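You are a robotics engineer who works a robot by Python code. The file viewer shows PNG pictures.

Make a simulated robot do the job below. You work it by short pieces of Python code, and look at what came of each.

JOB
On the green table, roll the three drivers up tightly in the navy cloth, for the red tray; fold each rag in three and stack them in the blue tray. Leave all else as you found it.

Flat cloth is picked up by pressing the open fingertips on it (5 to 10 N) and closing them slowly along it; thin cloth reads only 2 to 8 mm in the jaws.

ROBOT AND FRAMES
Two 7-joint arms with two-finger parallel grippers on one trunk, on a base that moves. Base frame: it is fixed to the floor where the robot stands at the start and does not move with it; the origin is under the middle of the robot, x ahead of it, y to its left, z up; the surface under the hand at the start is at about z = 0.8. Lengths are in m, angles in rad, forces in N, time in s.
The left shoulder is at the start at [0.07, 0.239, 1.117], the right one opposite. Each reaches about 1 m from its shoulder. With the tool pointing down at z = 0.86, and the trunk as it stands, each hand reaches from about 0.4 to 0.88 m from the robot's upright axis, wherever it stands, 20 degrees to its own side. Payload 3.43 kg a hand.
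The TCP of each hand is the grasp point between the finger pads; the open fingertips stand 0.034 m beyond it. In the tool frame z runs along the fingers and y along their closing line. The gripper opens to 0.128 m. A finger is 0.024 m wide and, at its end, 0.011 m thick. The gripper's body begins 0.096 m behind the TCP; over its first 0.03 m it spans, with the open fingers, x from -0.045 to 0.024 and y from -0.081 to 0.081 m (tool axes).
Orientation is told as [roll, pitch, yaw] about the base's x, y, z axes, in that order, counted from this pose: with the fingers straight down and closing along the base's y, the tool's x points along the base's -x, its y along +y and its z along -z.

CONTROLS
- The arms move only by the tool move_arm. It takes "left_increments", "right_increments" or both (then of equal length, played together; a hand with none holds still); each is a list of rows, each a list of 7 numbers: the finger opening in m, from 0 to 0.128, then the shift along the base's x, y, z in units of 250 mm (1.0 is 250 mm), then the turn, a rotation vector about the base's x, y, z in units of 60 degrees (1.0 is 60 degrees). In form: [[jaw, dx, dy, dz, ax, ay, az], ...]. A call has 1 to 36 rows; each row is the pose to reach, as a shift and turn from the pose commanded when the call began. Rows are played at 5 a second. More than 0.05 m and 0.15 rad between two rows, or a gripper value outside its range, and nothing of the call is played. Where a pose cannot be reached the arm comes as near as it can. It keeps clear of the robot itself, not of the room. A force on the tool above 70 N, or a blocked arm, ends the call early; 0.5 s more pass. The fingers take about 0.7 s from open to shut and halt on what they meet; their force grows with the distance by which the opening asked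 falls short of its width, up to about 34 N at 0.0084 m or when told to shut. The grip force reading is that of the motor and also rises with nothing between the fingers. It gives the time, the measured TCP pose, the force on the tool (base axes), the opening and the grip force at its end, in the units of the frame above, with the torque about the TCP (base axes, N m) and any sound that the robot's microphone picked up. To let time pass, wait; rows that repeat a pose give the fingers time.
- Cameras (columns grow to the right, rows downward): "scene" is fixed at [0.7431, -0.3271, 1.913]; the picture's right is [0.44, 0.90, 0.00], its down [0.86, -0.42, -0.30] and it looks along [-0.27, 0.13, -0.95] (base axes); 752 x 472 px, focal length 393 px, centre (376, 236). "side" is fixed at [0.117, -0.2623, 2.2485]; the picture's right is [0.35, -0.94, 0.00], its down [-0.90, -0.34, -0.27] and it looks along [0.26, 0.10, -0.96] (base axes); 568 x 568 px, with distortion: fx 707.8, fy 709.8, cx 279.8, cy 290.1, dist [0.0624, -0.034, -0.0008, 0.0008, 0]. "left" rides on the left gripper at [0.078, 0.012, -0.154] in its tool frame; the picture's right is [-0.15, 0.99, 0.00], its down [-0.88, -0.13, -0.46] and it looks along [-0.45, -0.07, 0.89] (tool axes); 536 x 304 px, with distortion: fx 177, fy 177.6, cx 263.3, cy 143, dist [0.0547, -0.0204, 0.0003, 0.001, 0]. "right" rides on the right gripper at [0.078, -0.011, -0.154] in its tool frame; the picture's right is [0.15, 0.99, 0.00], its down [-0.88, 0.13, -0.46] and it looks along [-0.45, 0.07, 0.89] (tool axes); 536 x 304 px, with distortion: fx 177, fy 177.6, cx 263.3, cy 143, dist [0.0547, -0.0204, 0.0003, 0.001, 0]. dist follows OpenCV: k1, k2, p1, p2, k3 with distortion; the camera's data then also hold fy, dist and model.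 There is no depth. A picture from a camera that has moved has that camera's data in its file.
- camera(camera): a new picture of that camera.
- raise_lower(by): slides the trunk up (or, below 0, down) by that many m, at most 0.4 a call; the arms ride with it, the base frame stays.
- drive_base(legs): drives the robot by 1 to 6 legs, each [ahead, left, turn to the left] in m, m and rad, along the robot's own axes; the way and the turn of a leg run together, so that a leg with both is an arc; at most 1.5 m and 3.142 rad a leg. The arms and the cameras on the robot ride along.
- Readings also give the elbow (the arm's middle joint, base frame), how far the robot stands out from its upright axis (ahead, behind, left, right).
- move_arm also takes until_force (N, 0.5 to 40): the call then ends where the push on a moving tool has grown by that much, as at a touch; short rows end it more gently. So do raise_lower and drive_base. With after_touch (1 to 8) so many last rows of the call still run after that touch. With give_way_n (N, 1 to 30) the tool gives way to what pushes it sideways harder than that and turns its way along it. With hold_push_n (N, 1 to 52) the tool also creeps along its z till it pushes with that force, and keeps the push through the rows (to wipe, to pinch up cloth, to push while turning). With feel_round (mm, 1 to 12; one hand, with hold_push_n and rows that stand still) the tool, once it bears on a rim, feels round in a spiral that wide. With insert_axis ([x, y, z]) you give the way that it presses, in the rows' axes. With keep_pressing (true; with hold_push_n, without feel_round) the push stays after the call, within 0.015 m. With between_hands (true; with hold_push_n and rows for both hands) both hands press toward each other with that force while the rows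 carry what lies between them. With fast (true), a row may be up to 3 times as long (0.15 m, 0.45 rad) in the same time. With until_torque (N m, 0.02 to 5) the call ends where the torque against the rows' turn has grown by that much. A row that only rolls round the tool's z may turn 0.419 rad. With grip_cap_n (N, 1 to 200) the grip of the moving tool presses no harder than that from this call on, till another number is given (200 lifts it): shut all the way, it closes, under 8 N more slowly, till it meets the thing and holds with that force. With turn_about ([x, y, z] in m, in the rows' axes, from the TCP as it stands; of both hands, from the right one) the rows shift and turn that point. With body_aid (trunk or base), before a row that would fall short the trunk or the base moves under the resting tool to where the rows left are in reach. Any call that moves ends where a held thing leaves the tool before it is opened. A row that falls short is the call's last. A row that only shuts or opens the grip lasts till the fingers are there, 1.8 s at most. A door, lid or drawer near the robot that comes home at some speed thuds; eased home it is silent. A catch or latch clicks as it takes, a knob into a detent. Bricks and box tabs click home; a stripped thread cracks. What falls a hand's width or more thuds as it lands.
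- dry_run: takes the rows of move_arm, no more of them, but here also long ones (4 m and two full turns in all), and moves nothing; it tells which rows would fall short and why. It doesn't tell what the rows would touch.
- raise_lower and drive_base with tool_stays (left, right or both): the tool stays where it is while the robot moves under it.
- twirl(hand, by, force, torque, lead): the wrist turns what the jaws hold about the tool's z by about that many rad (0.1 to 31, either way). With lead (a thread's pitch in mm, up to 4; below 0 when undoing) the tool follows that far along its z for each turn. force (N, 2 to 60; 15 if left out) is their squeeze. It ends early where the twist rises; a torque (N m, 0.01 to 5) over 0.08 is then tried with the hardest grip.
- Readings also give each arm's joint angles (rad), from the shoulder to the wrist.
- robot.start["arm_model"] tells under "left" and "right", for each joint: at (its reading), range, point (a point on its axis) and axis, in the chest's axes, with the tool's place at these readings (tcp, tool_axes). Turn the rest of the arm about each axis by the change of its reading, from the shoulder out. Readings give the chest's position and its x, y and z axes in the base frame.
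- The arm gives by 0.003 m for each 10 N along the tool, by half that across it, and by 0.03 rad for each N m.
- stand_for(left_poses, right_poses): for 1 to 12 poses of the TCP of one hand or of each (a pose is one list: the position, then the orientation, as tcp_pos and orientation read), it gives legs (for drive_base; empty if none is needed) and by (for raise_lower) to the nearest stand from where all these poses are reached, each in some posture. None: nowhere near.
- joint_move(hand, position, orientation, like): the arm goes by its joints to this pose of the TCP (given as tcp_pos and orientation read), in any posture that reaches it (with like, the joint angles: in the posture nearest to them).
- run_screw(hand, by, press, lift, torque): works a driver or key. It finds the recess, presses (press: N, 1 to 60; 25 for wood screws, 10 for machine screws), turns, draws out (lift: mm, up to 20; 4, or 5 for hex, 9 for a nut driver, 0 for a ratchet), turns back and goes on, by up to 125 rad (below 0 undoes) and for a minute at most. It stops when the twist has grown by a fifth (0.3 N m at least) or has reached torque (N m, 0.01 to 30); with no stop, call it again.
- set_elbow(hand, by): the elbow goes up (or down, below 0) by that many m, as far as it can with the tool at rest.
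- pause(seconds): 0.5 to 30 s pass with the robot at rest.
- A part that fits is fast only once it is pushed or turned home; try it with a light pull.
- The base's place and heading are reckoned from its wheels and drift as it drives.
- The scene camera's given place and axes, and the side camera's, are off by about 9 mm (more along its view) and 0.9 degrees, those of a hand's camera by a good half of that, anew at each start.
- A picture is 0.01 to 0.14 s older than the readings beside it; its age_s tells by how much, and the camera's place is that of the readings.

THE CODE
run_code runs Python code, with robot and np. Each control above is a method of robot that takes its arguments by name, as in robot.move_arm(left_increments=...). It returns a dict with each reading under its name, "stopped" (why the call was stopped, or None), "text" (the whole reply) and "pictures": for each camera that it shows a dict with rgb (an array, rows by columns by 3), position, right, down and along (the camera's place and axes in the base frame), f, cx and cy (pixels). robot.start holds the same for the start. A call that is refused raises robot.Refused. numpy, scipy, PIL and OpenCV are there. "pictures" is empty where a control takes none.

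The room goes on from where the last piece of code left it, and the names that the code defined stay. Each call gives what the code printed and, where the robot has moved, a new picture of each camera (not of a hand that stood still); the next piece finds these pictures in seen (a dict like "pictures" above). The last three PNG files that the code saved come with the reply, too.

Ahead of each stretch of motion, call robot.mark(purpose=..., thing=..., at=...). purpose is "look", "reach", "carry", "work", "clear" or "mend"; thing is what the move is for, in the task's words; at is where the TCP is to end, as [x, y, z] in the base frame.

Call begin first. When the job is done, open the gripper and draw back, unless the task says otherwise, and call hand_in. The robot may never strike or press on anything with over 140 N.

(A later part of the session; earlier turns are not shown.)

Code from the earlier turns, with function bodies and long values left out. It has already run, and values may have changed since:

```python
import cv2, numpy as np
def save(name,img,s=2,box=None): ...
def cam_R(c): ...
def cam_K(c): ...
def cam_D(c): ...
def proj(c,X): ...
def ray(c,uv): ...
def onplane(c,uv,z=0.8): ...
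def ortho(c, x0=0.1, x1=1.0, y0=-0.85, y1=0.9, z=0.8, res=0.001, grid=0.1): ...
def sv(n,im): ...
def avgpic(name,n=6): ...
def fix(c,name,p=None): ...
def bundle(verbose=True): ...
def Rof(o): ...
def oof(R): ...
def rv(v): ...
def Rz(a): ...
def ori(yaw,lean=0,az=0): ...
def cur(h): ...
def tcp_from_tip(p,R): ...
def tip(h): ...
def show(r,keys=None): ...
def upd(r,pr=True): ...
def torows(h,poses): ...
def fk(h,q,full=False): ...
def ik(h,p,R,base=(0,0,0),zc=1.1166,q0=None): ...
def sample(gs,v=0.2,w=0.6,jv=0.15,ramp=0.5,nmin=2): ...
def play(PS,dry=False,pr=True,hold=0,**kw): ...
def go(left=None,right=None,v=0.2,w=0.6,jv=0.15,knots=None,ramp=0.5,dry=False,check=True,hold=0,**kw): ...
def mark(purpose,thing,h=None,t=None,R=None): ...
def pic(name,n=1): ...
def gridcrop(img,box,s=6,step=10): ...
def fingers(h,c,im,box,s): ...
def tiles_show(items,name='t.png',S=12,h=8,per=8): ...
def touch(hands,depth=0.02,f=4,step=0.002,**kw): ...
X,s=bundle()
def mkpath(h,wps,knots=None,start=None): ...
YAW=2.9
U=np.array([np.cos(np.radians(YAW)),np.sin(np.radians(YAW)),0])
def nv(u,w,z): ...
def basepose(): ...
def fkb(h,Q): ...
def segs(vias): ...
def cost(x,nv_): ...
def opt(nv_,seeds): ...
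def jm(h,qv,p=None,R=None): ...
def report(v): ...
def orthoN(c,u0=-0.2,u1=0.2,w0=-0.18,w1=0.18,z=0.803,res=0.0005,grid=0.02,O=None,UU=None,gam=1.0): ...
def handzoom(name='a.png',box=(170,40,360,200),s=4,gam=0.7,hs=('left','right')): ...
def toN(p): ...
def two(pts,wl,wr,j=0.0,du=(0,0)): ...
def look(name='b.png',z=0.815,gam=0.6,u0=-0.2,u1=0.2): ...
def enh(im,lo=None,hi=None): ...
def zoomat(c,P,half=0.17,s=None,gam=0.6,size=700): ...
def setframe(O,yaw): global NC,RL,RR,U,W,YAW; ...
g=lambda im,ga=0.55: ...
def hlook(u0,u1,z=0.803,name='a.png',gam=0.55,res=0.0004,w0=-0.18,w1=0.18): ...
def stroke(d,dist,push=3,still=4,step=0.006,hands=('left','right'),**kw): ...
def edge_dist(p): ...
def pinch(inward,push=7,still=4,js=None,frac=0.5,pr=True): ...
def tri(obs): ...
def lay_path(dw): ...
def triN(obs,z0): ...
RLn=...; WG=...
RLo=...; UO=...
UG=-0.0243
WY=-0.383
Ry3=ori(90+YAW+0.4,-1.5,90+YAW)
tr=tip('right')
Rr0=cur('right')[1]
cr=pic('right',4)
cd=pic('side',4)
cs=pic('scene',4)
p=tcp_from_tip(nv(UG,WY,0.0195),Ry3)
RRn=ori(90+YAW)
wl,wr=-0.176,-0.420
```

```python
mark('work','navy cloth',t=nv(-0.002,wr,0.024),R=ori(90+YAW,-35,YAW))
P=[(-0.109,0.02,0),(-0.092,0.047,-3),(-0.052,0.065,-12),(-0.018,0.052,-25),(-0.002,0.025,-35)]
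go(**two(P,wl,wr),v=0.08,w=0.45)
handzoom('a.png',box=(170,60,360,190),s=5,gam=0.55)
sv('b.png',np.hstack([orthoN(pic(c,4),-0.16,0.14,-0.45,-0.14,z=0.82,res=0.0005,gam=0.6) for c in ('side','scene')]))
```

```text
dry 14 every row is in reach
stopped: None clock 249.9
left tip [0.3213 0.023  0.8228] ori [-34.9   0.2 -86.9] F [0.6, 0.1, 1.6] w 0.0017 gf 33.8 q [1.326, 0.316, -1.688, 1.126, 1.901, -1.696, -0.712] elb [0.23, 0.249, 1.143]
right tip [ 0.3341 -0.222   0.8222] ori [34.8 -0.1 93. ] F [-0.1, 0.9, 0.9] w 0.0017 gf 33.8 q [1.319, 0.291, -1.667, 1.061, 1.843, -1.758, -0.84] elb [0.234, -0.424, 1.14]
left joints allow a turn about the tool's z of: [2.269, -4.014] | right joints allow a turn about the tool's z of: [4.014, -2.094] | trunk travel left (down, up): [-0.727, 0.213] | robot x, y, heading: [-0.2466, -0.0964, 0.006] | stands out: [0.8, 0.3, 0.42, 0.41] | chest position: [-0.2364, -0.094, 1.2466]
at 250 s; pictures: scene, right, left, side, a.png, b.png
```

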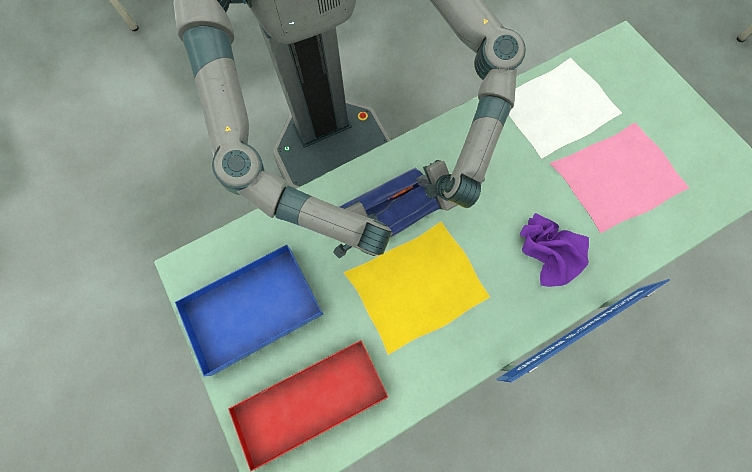

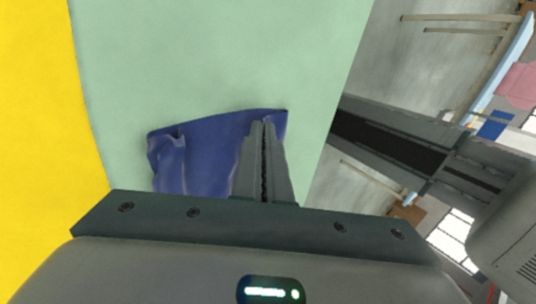

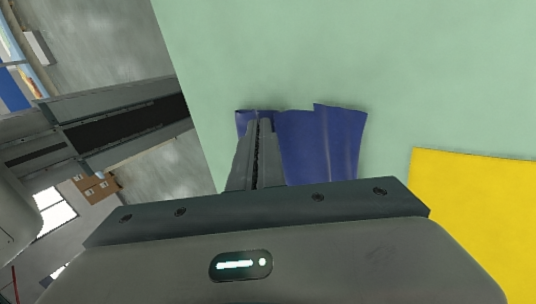

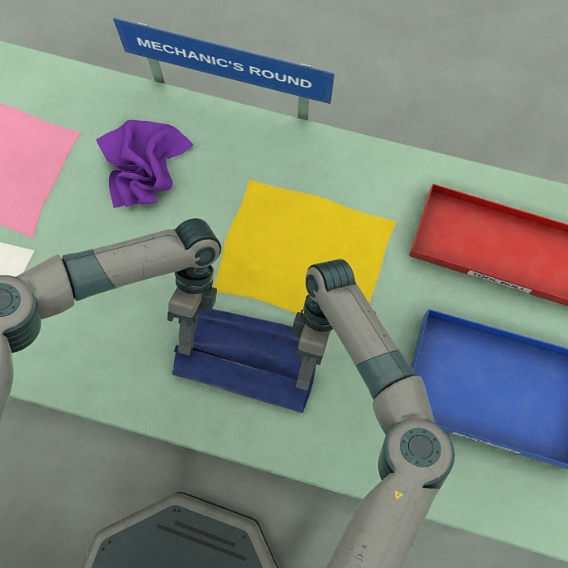

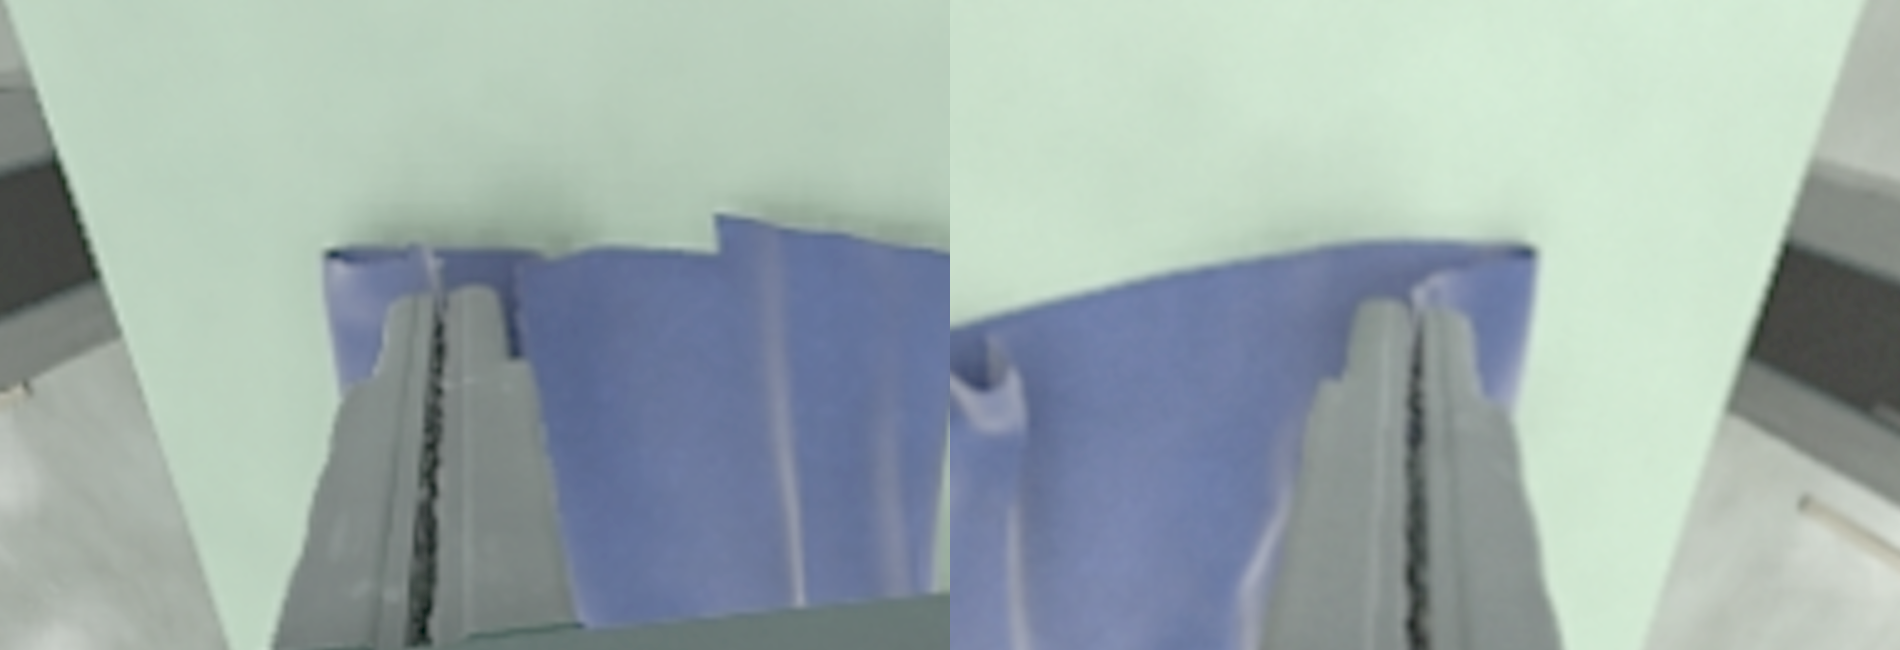

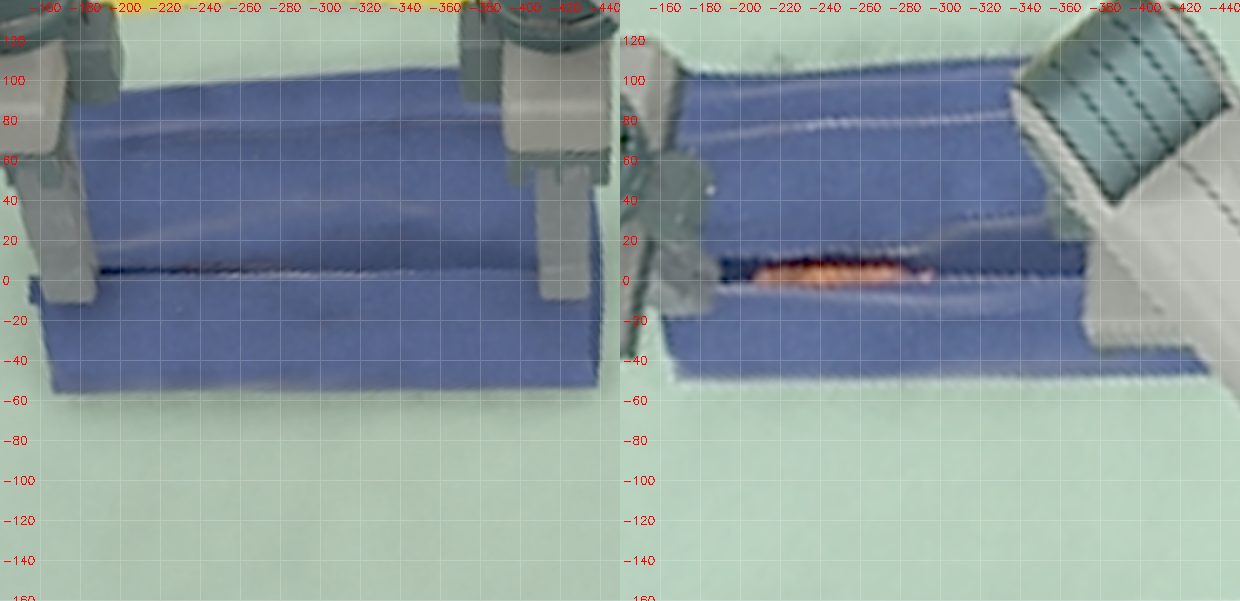

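```python
go(**two([(0.006,0.020,-35)],wl,wr),v=0.04,pr=False,check=False)
mark('clear','navy cloth',t=nv(0.04,wr,0.05),R=ori(90+YAW,-20,YAW))
PS={}
for h,w_ in (('left',wl),('right',wr)):
    R=ori((-90 if h=='left' else 90)+YAW,-35,YAW); p=tcp_from_tip(nv(0.006,w_,0.021),R); PS[h]=[(p,R,0.016)]*2
play(PS,pr=False)
mark('reach','navy cloth',t=nv(0.09,wr,0.004),R=RRn)
go(**two([(0.026,0.038,-30),(0.06,0.055,-14),(0.085,0.045,0)],wl,-0.41,j=0.022),v=0.1)
hlook(-0.08,0.14,w0=-0.46,w1=-0.13,res=0.0004,z=0.803)
sv('b.png',np.hstack([orthoN(pic(c,4),-0.1,0.14,-0.45,-0.14,z=0.82,res=0.0005,gam=0.6) for c in ('side','scene')]))
handzoom('c.png',box=(190,60,350,190),s=6,gam=0.55)
```

```text
dry 9 every row is in reach
stopped: None clock 254.1
left tip [0.4073 0.0268 0.8448] ori [ -0.2  -0.3 -87. ] F [-1.2, -0.7, 0.2] w 0.0227 gf 0.1 q [1.456, 0.45, -1.735, 1.524, 1.477, -1.347, -0.429] elb [0.222, 0.304, 1.194]
right tip [ 0.4197 -0.207   0.8451] ori [ 0.   0.2 92.9] F [-0.3, 0.1, 0.6] w 0.0218 gf 0.0 q [1.45, 0.426, -1.726, 1.475, 1.473, -1.358, -0.548] elb [0.228, -0.479, 1.193]
left joints allow a turn about the tool's z of: [2.443, -3.491] | right joints allow a turn about the tool's z of: [3.491, -2.443] | trunk travel left (down, up): [-0.727, 0.213] | robot x, y, heading: [-0.2466, -0.0964, 0.006] | stands out: [0.73, 0.3, 0.47, 0.46] | chest position: [-0.2366, -0.0939, 1.2454]
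at 254 s; pictures: scene, right, left, side, a.png, b.png, c.png
```

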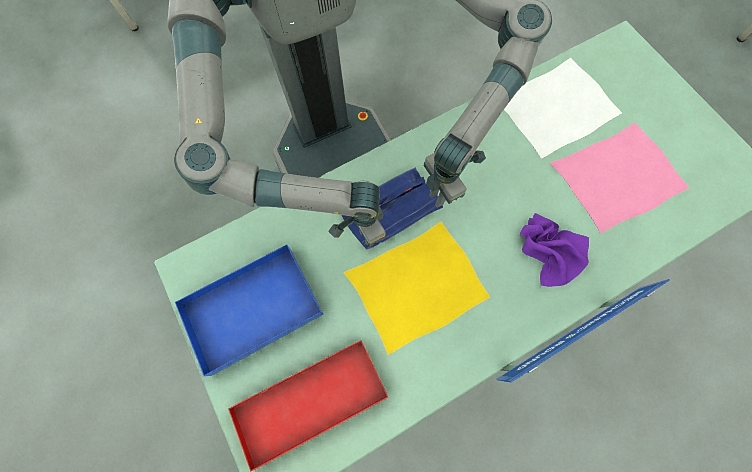

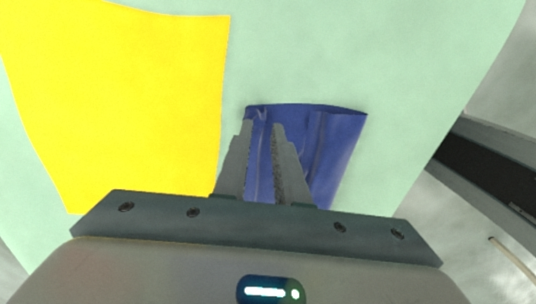

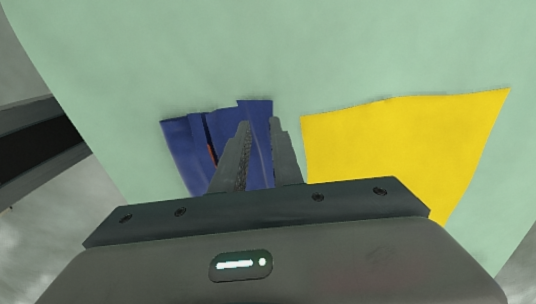

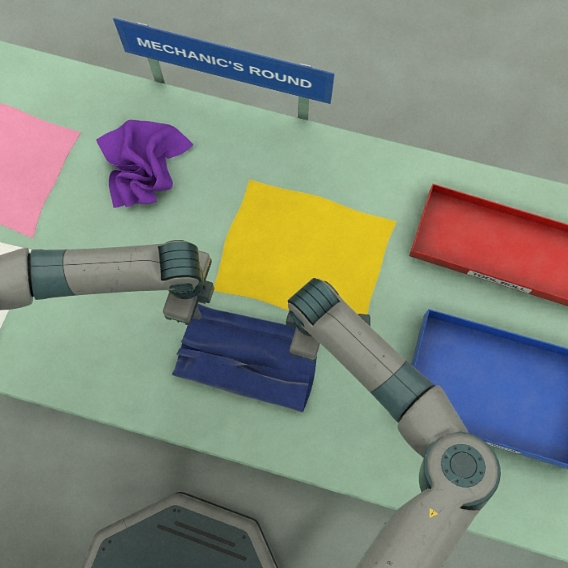

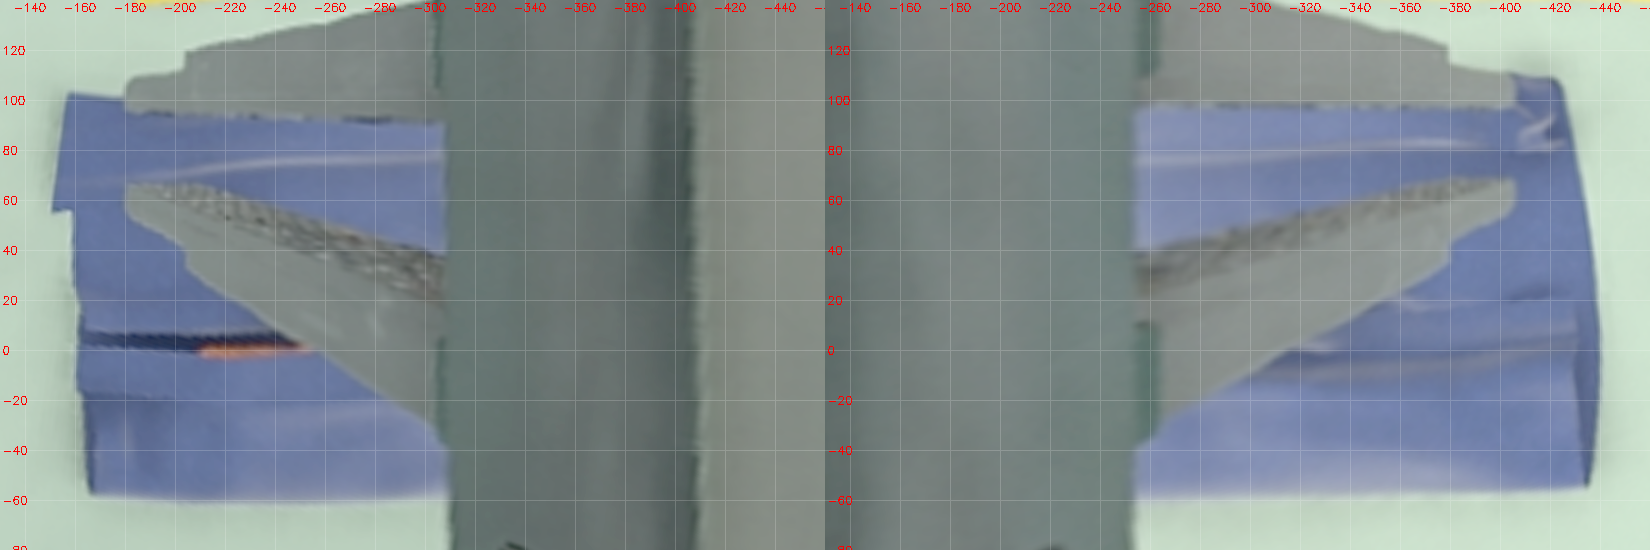

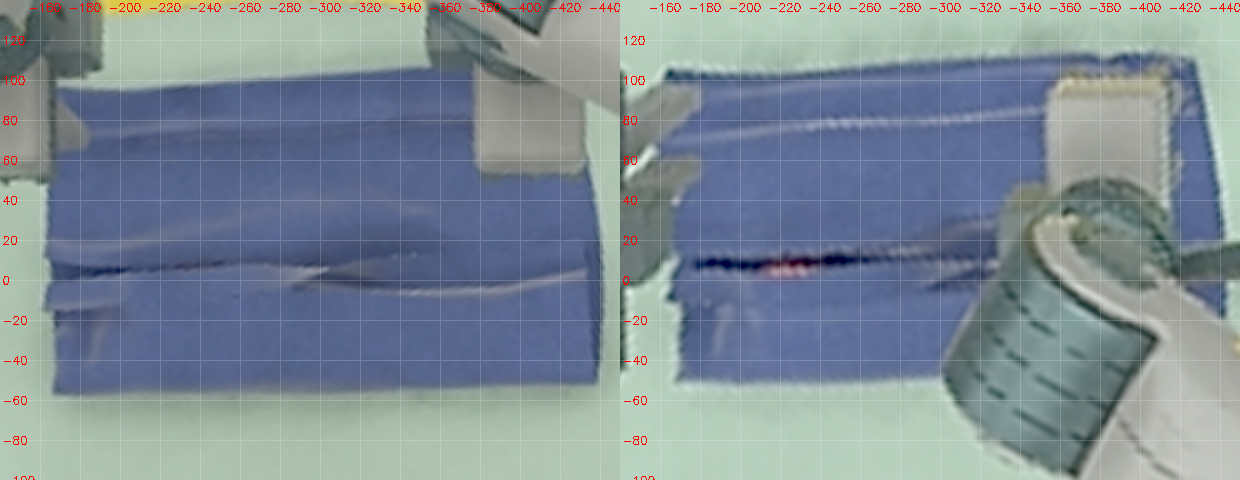

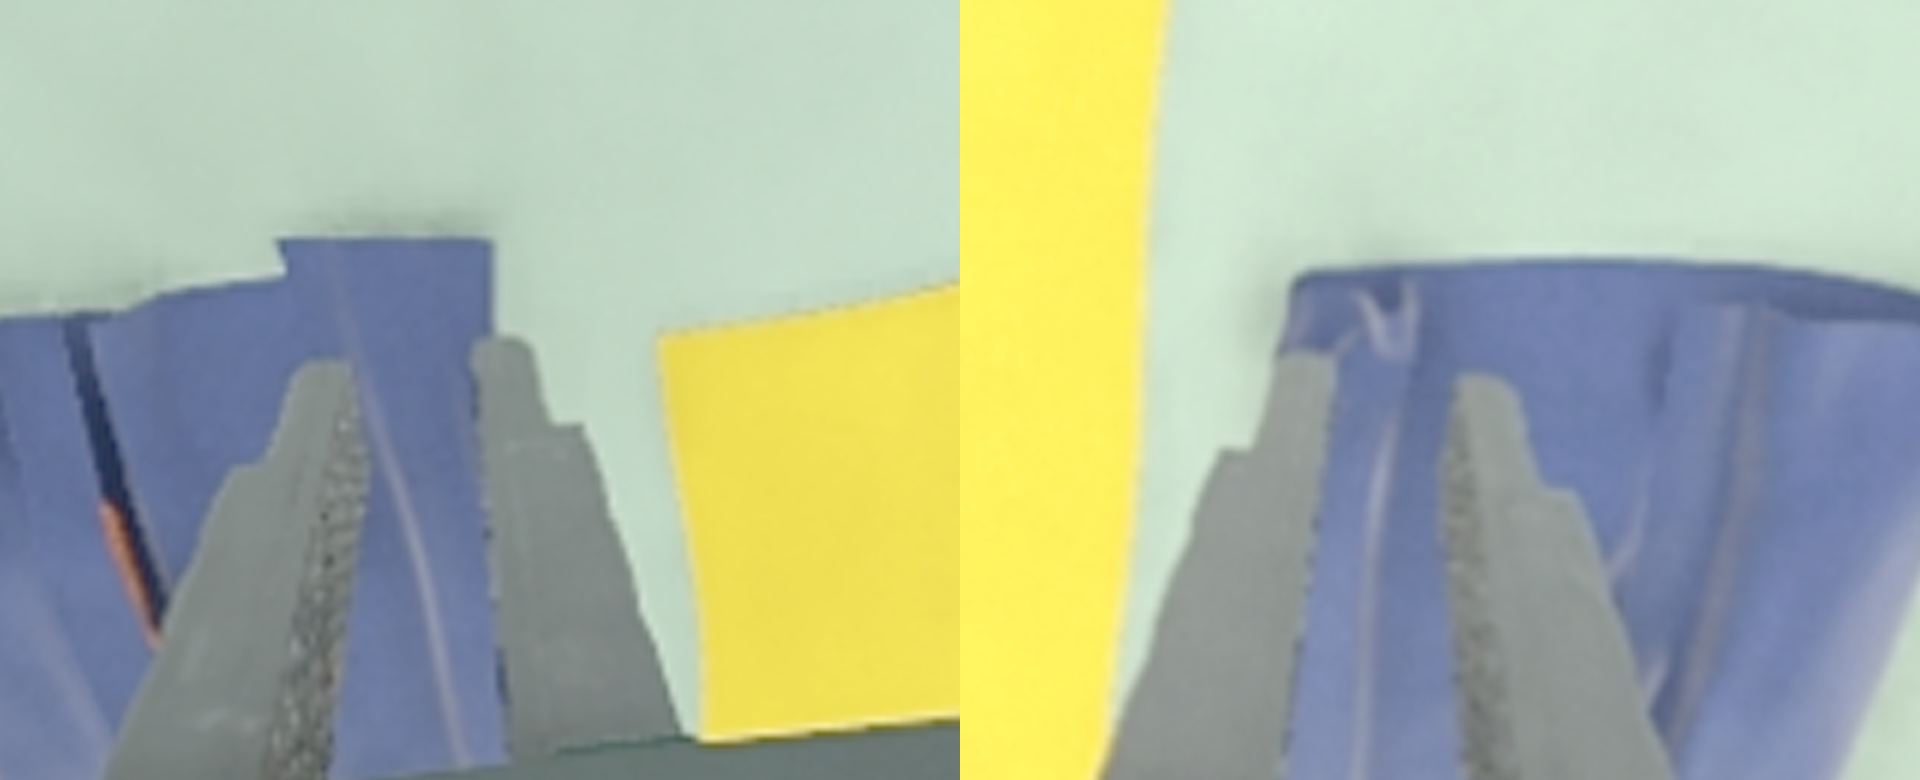

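```python
wl,wr=-0.173,-0.406
go(left=[(nv(0.087,wl,0.02),RLn,0.022)],right=[(nv(0.095,wr,0.02),RRn,0.022)],v=0.08,pr=False,check=False)
cl=pic('left',8); cr=pic('right',8)
sv('a.png',np.hstack([orthoN(cl,0.03,0.13,-0.24,-0.14,z=0.803,res=0.00014,gam=0.55,grid=0.01),orthoN(cr,0.03,0.13,-0.45,-0.35,z=0.803,res=0.00014,gam=0.55,grid=0.01)]))
```

```text
at 256 s; pictures: scene, right, left, side, a.png
```

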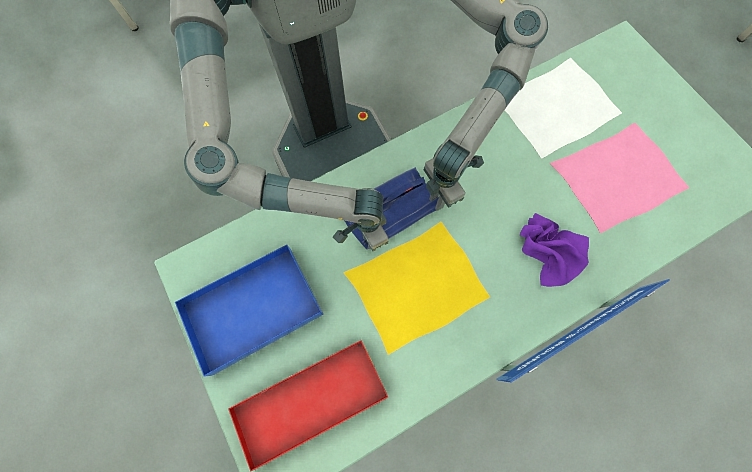

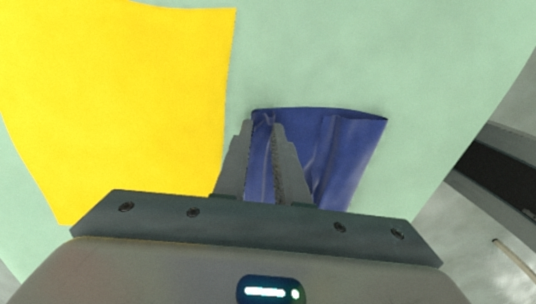

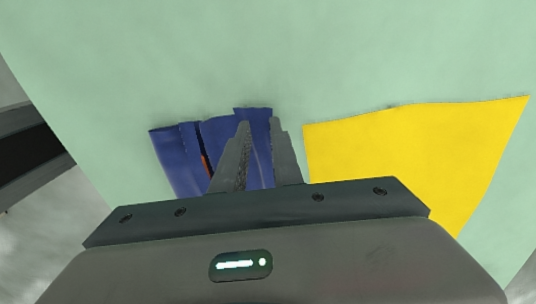

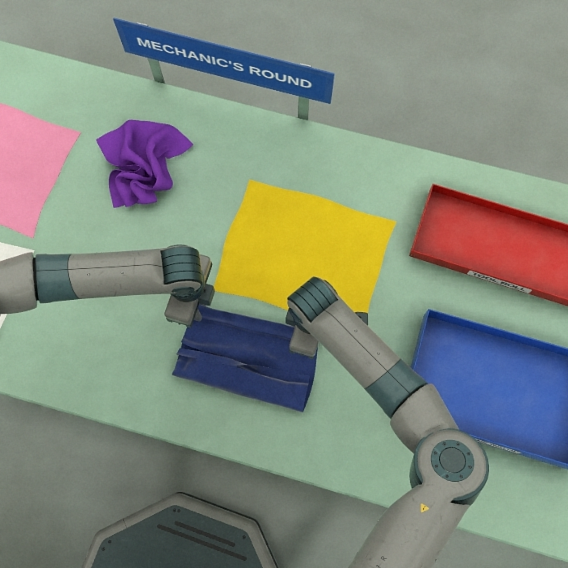

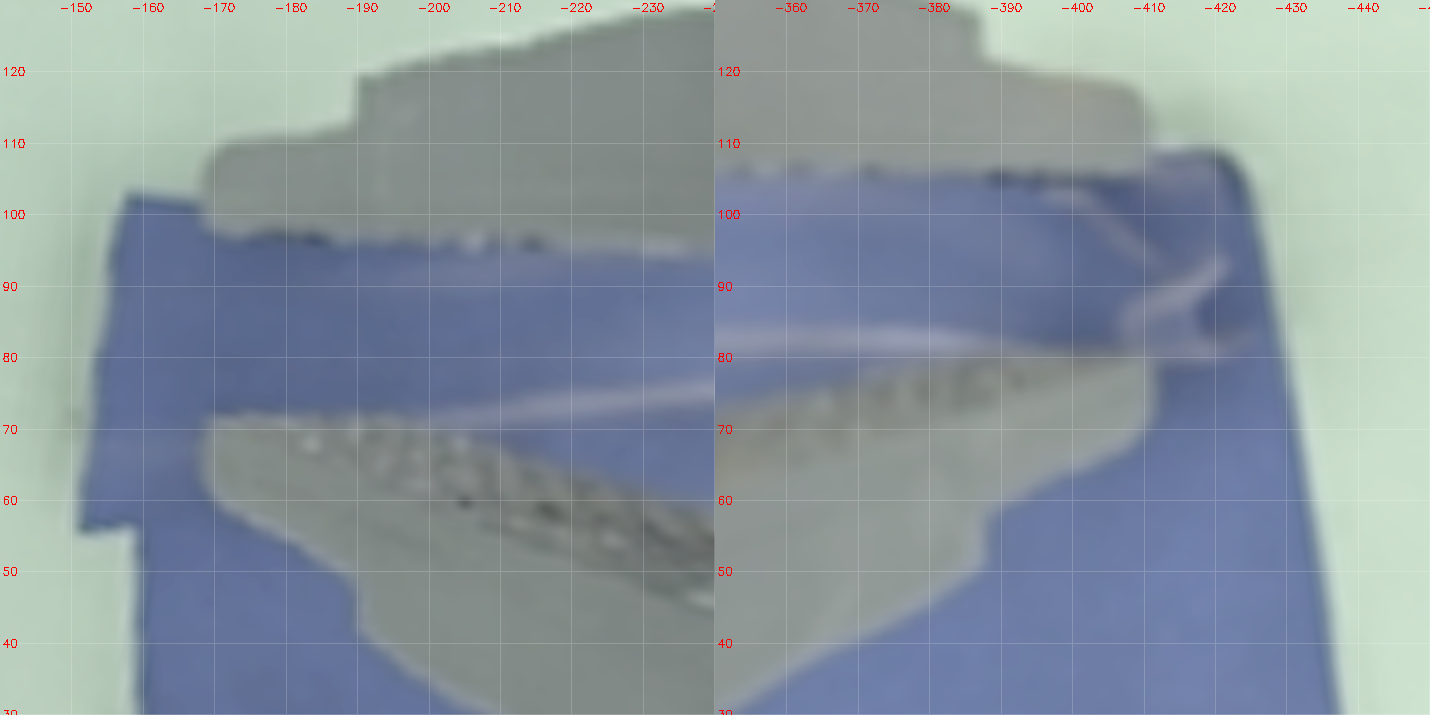

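```python
st=robot.start['pictures']; print(st.keys())
c0=fix(dict(st['side']),'side'); c1=fix(dict(st['scene']),'scene')
a=[orthoN(c,-0.19,0.19,-0.17,0.17,z=0.802,res=0.0006,gam=0.6)[::-1] for c in (c0,c1)]
sv('a.png',np.hstack(a))
print(X)
```

```text
dict_keys(['scene', 'right', 'left', 'side'])
{'*redFL': array([ 0.8302, -0.3423,  0.8367]), '*redNL': array([ 0.672 , -0.342 ,  0.8395]), 'bTip': array([ 0.7745, -0.2116,  0.8135]), 'bnTip': array([ 0.7655, -0.1117,  0.8148]), 'nFL': array([0.4664, 0.3465, 0.802 ]), 'nFR': array([0.4841, 0.0638, 0.8022]), 'nNL': array([0.1438, 0.3323, 0.802 ]), 'nNR': array([0.1601, 0.0494, 0.8021]), 'oTip': array([ 0.8956, -0.3692,  0.8106]), 'onTip': array([ 0.8844, -0.2679,  0.8137]), 'pFR': array([0.7012, 0.4282, 0.8018]), 'pNR': array([0.4374, 0.421 , 0.8021]), 'tNR': array([ 0.1968, -0.802 ,  0.7998]), 'wFR': array([0.4148, 0.4075, 0.8021]), 'wNR': array([0.1497, 0.3833, 0.8021]), 'yFL': array([0.7229, 0.0358, 0.8025]), 'yFR': array([ 0.7382, -0.2967,  0.8024]), 'yNL': array([0.4595, 0.0203, 0.8016]), 'yNR': array([ 0.4743, -0.3132,  0.8019]), 'yTip': array([ 0.2676, -0.4706,  0.812 ])}
at 256 s; pictures: a.png
```

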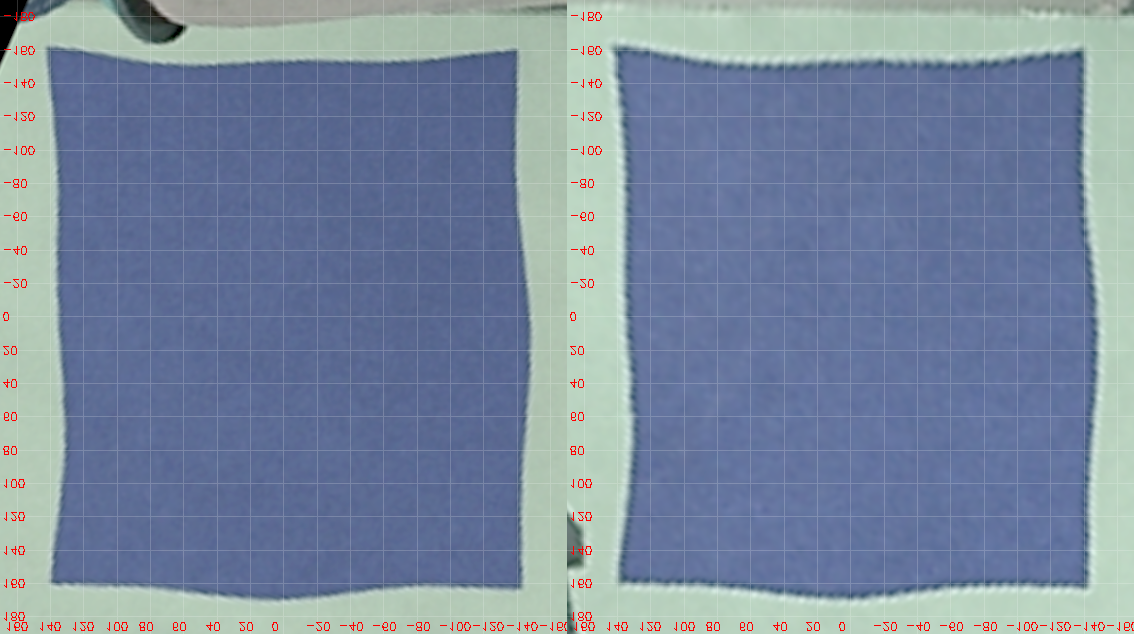

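```python
mark('mend','navy cloth',t=nv(-0.043,-0.385,0.007),R=RRn)
wl,wr=-0.224,-0.385
go(left=[(nv(0.06,-0.20,0.03),RLn,0.008),(nv(0.03,wl,0.02),RLn,0.0),(nv(0.018,wl,0.0095),RLn,0.0),(nv(-0.005,wl,0.009),RLn,0.0),(nv(-0.0345,wl,0.009),RLn,0.0)],
   right=[(nv(0.065,-0.395,0.03),RRn,0.008),(nv(0.032,wr,0.018),RRn,0.0),(nv(0.012,wr,0.008),RRn,0.0),(nv(-0.0135,wr,0.007),RRn,0.0),(nv(-0.043,wr,0.007),RRn,0.0)],v=0.06,knots=[0,0.25,0.5,0.62,0.8,1])
hlook(-0.13,0.13,w0=-0.46,w1=-0.13,res=0.0004,z=0.803)
sv('b.png',np.hstack([orthoN(pic(c,4),-0.14,0.14,-0.45,-0.14,z=0.81,res=0.0005,gam=0.6) for c in ('side','scene')]))
```

```text
dry 16 every row is in reach
stopped: None clock 260.0
left tip [ 0.2909 -0.0275  0.8088] ori [ -0.1   0.1 -87.5] F [-0.3, -0.2, 0.5] w 0.0 gf 22.6 q [1.388, 0.421, -1.787, 1.847, 1.321, -1.344, -0.058] elb [0.222, 0.293, 1.166]
right tip [ 0.2909 -0.1879  0.8075] ori [-0.1 -0.2 93. ] F [0.2, 0.0, 0.4] w 0.0 gf 26.8 q [1.374, 0.497, -1.775, 1.885, 1.302, -1.342, -0.182] elb [0.211, -0.508, 1.163]
left joints allow a turn about the tool's z of: [2.967, -3.142] | right joints allow a turn about the tool's z of: [3.316, -2.793] | trunk travel left (down, up): [-0.727, 0.213] | robot x, y, heading: [-0.2466, -0.0964, 0.006] | stands out: [0.6, 0.3, 0.46, 0.49] | chest position: [-0.2372, -0.0941, 1.2462]
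at 260 s; pictures: scene, right, left, side, a.png, b.png
```

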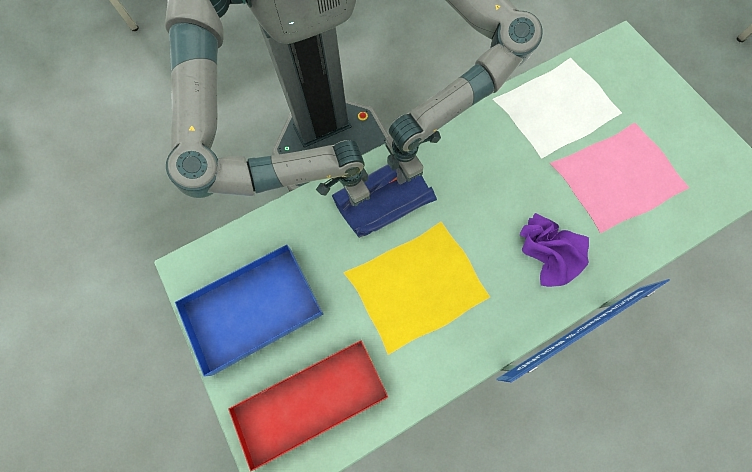

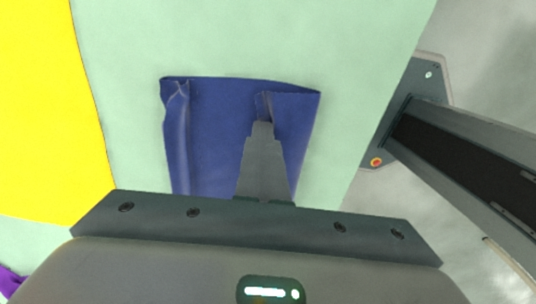

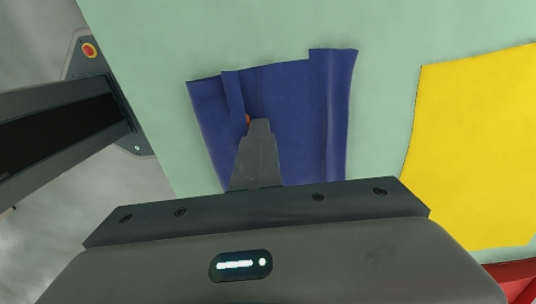

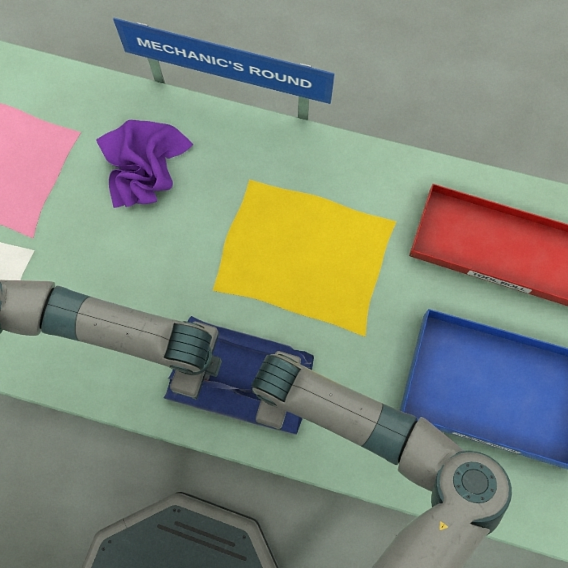

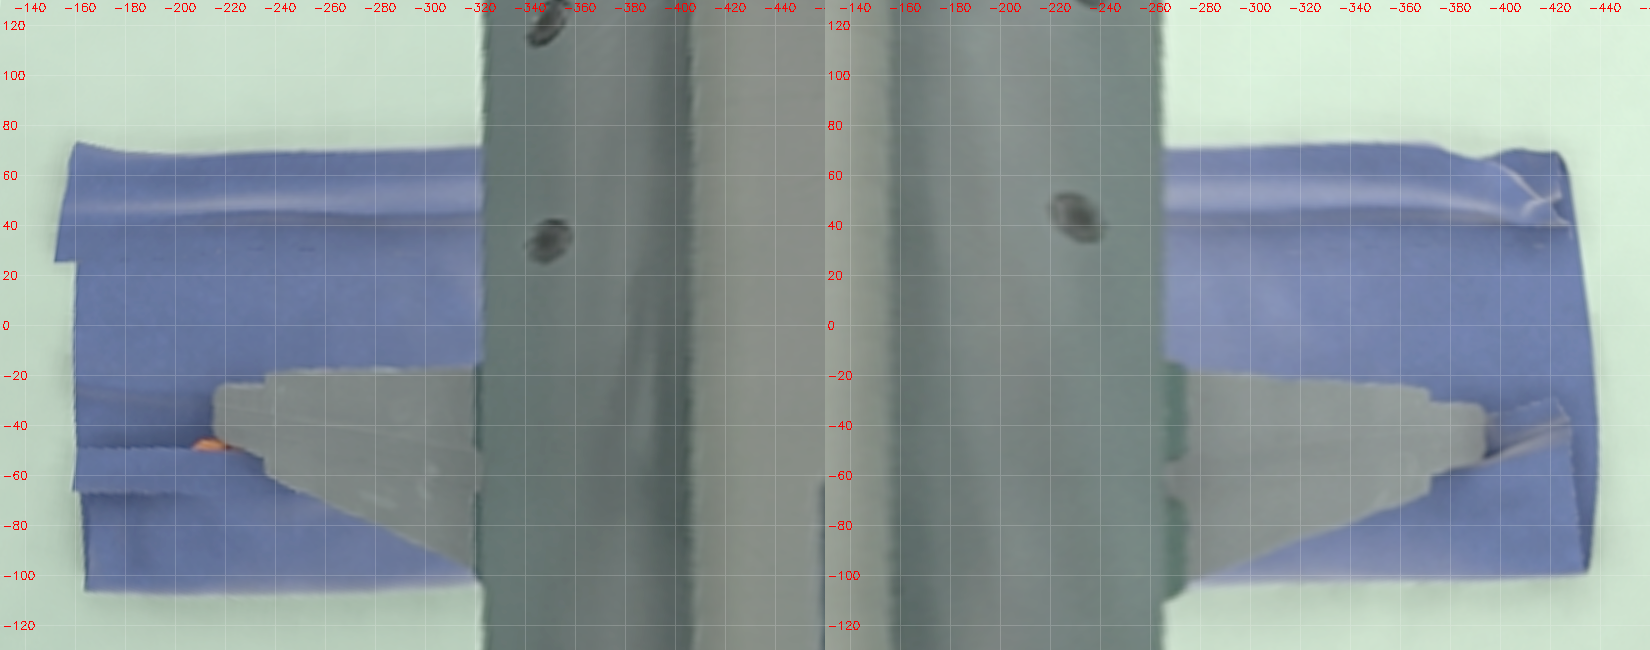

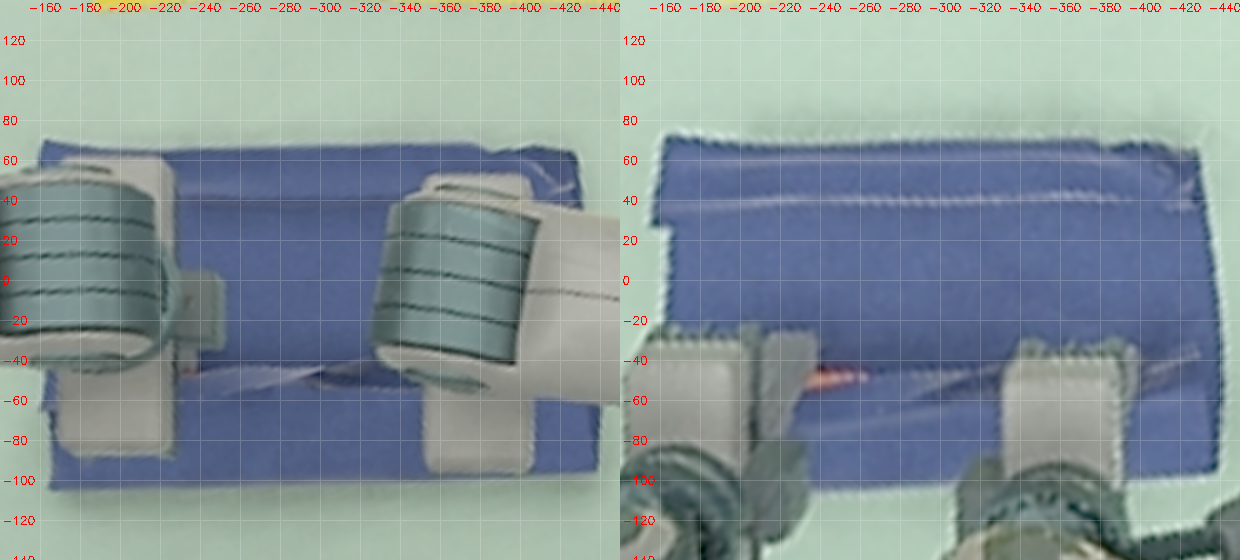

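```python
wl,wr=-0.19,-0.392
mark('mend','navy cloth',t=nv(0.06,wr,0.0021),R=RRn)
go(left=[(nv(-0.018,-0.21,0.008),RLn,0.0),(nv(0.002,wl,0.0025),RLn,0.0),(nv(0.02,wl,0.0021),RLn,0.0),(nv(0.055,wl,0.0021),RLn,0.0)],
   right=[(nv(-0.02,-0.387,0.008),RRn,0.0),(nv(0.01,wr,0.0027),RRn,0.0),(nv(0.028,wr,0.0021),RRn,0.0),(nv(0.063,wr,0.0021),RRn,0.0)],v=0.045)
hlook(-0.12,0.16,w0=-0.46,w1=-0.13,res=0.0004,z=0.803)
sv('b.png',np.hstack([orthoN(pic(c,4),-0.14,0.16,-0.45,-0.14,z=0.805,res=0.0005,gam=0.6) for c in ('side','scene')]))
```

```text
dry 15 every row is in reach
stopped: None clock 263.4
left tip [0.3777 0.0107 0.8024] ori [  0.2  -0.1 -87. ] F [-0.9, -0.4, 0.3] w 0.0 gf 23.1 q [1.395, 0.436, -1.766, 1.588, 1.393, -1.302, -0.33] elb [0.22, 0.299, 1.169]
right tip [ 0.3968 -0.1905  0.802 ] ori [-0.1 -0.2 93. ] F [-0.4, 0.5, 0.0] w 0.0 gf 26.7 q [1.386, 0.408, -1.745, 1.51, 1.407, -1.309, -0.482] elb [0.226, -0.473, 1.166]
left joints allow a turn about the tool's z of: [2.618, -3.316] | right joints allow a turn about the tool's z of: [3.491, -2.443] | trunk travel left (down, up): [-0.727, 0.213] | robot x, y, heading: [-0.2466, -0.0964, 0.006] | stands out: [0.7, 0.3, 0.47, 0.46] | chest position: [-0.2368, -0.094, 1.2457]
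at 263 s; pictures: scene, right, left, side, a.png, b.png
```

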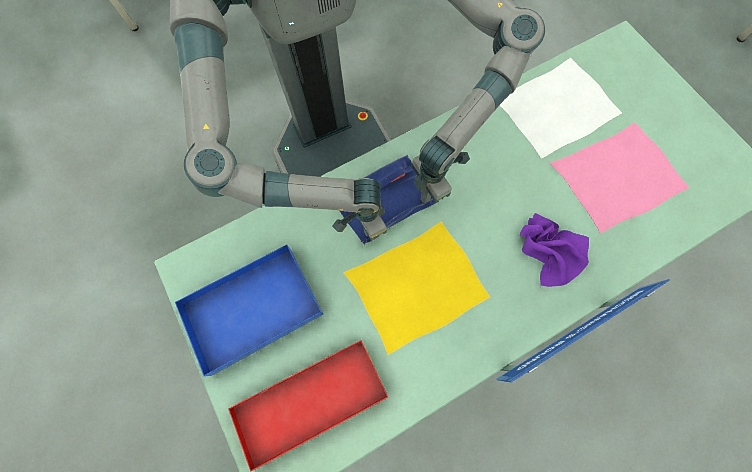

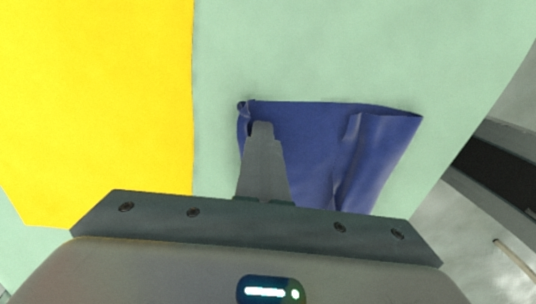

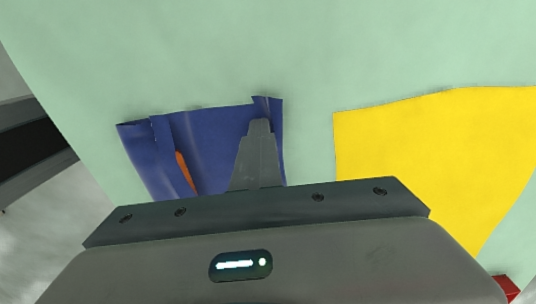

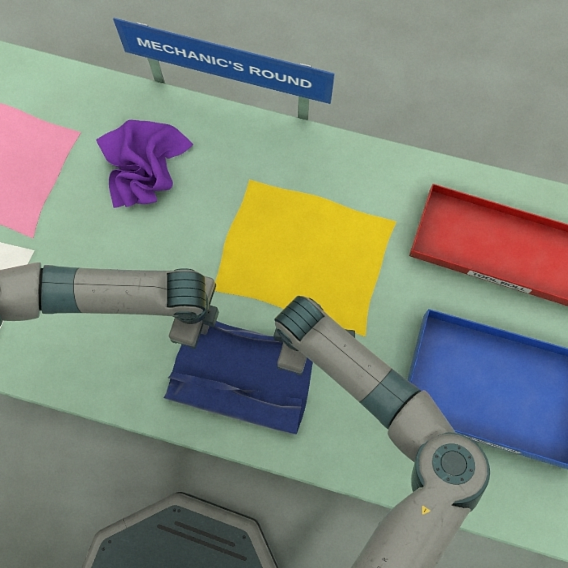

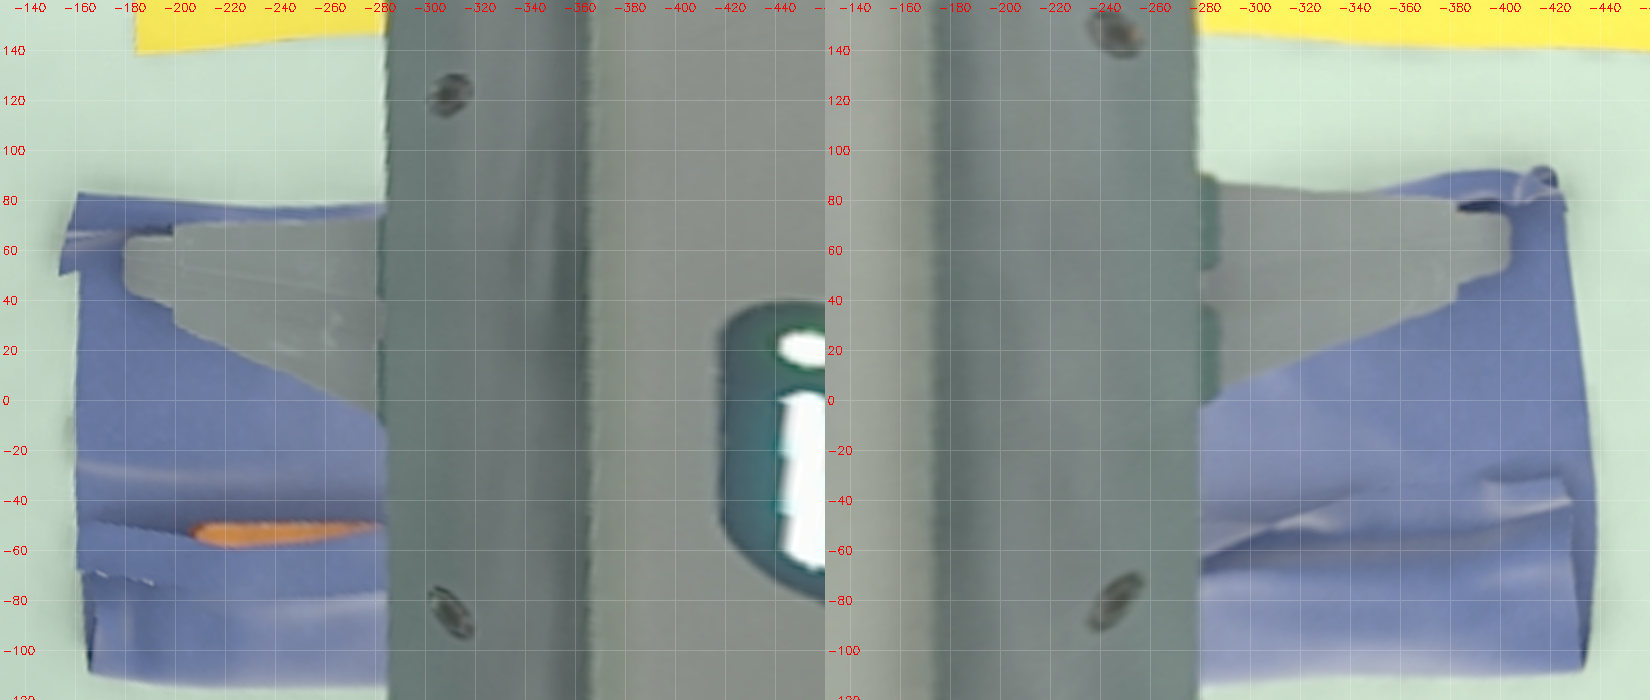

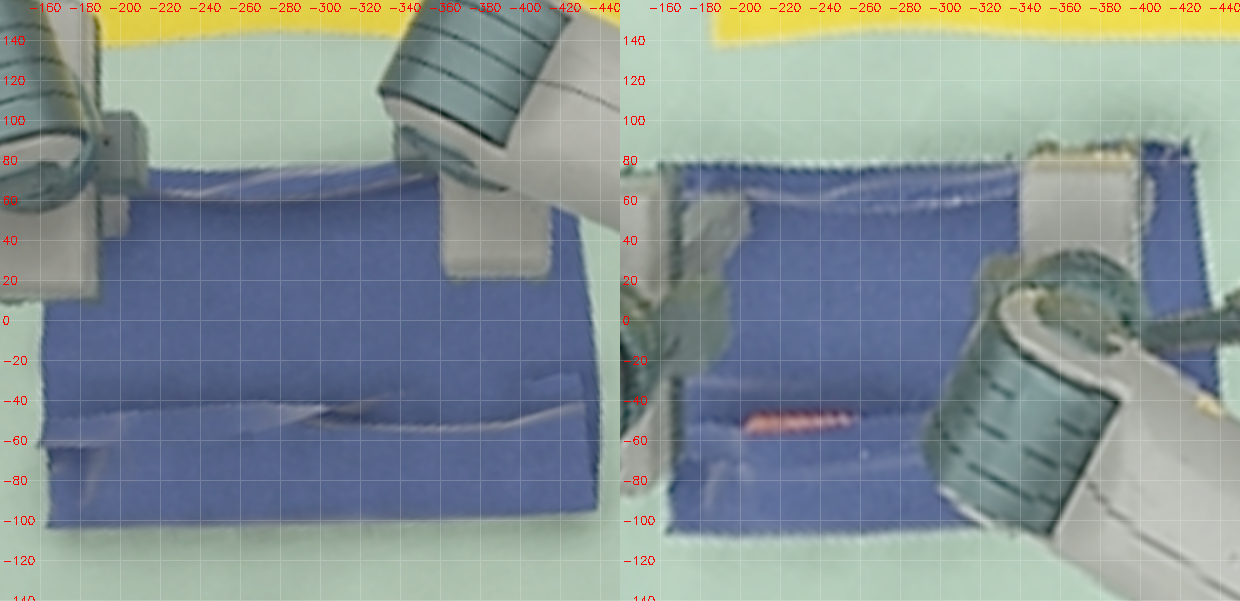

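```python
wl,wr=-0.18,-0.402
mark('mend','navy cloth',t=nv(0.112,wr,0.0019),R=RRn)
go(left=[(nv(0.08,-0.184,0.0019),RLn,0.0),(nv(0.110,wl,0.0019),RLn,0.0)],
   right=[(nv(0.085,-0.398,0.0019),RRn,0.0),(nv(0.112,wr,0.0019),RRn,0.0)],v=0.04)
hlook(-0.12,0.18,w0=-0.46,w1=-0.13,res=0.0004,z=0.803)
sv('b.png',np.hstack([orthoN(pic(c,4),-0.14,0.18,-0.45,-0.14,z=0.805,res=0.0005,gam=0.6) for c in ('side','scene')]))
```

```text
dry 10 every row is in reach
stopped: None clock 265.8
left tip [0.4331 0.0237 0.8022] ori [  0.   0. -87.] F [-1.6, -0.4, 0.3] w 0.0 gf 23.9 q [1.398, 0.387, -1.754, 1.368, 1.454, -1.293, -0.511] elb [0.227, 0.279, 1.171]
right tip [ 0.4455 -0.1979  0.802 ] ori [ 0.2  0.2 92.9] F [-0.6, 0.4, 1.3] w 0.0 gf 26.5 q [1.379, 0.351, -1.719, 1.299, 1.449, -1.319, -0.642] elb [0.233, -0.449, 1.164]
left joints allow a turn about the tool's z of: [2.443, -3.491] | right joints allow a turn about the tool's z of: [3.665, -2.269] | trunk travel left (down, up): [-0.727, 0.213] | robot x, y, heading: [-0.2466, -0.0964, 0.006] | stands out: [0.76, 0.3, 0.45, 0.44] | chest position: [-0.2366, -0.0939, 1.2467]
at 266 s; pictures: scene, right, left, side, a.png, b.png
```

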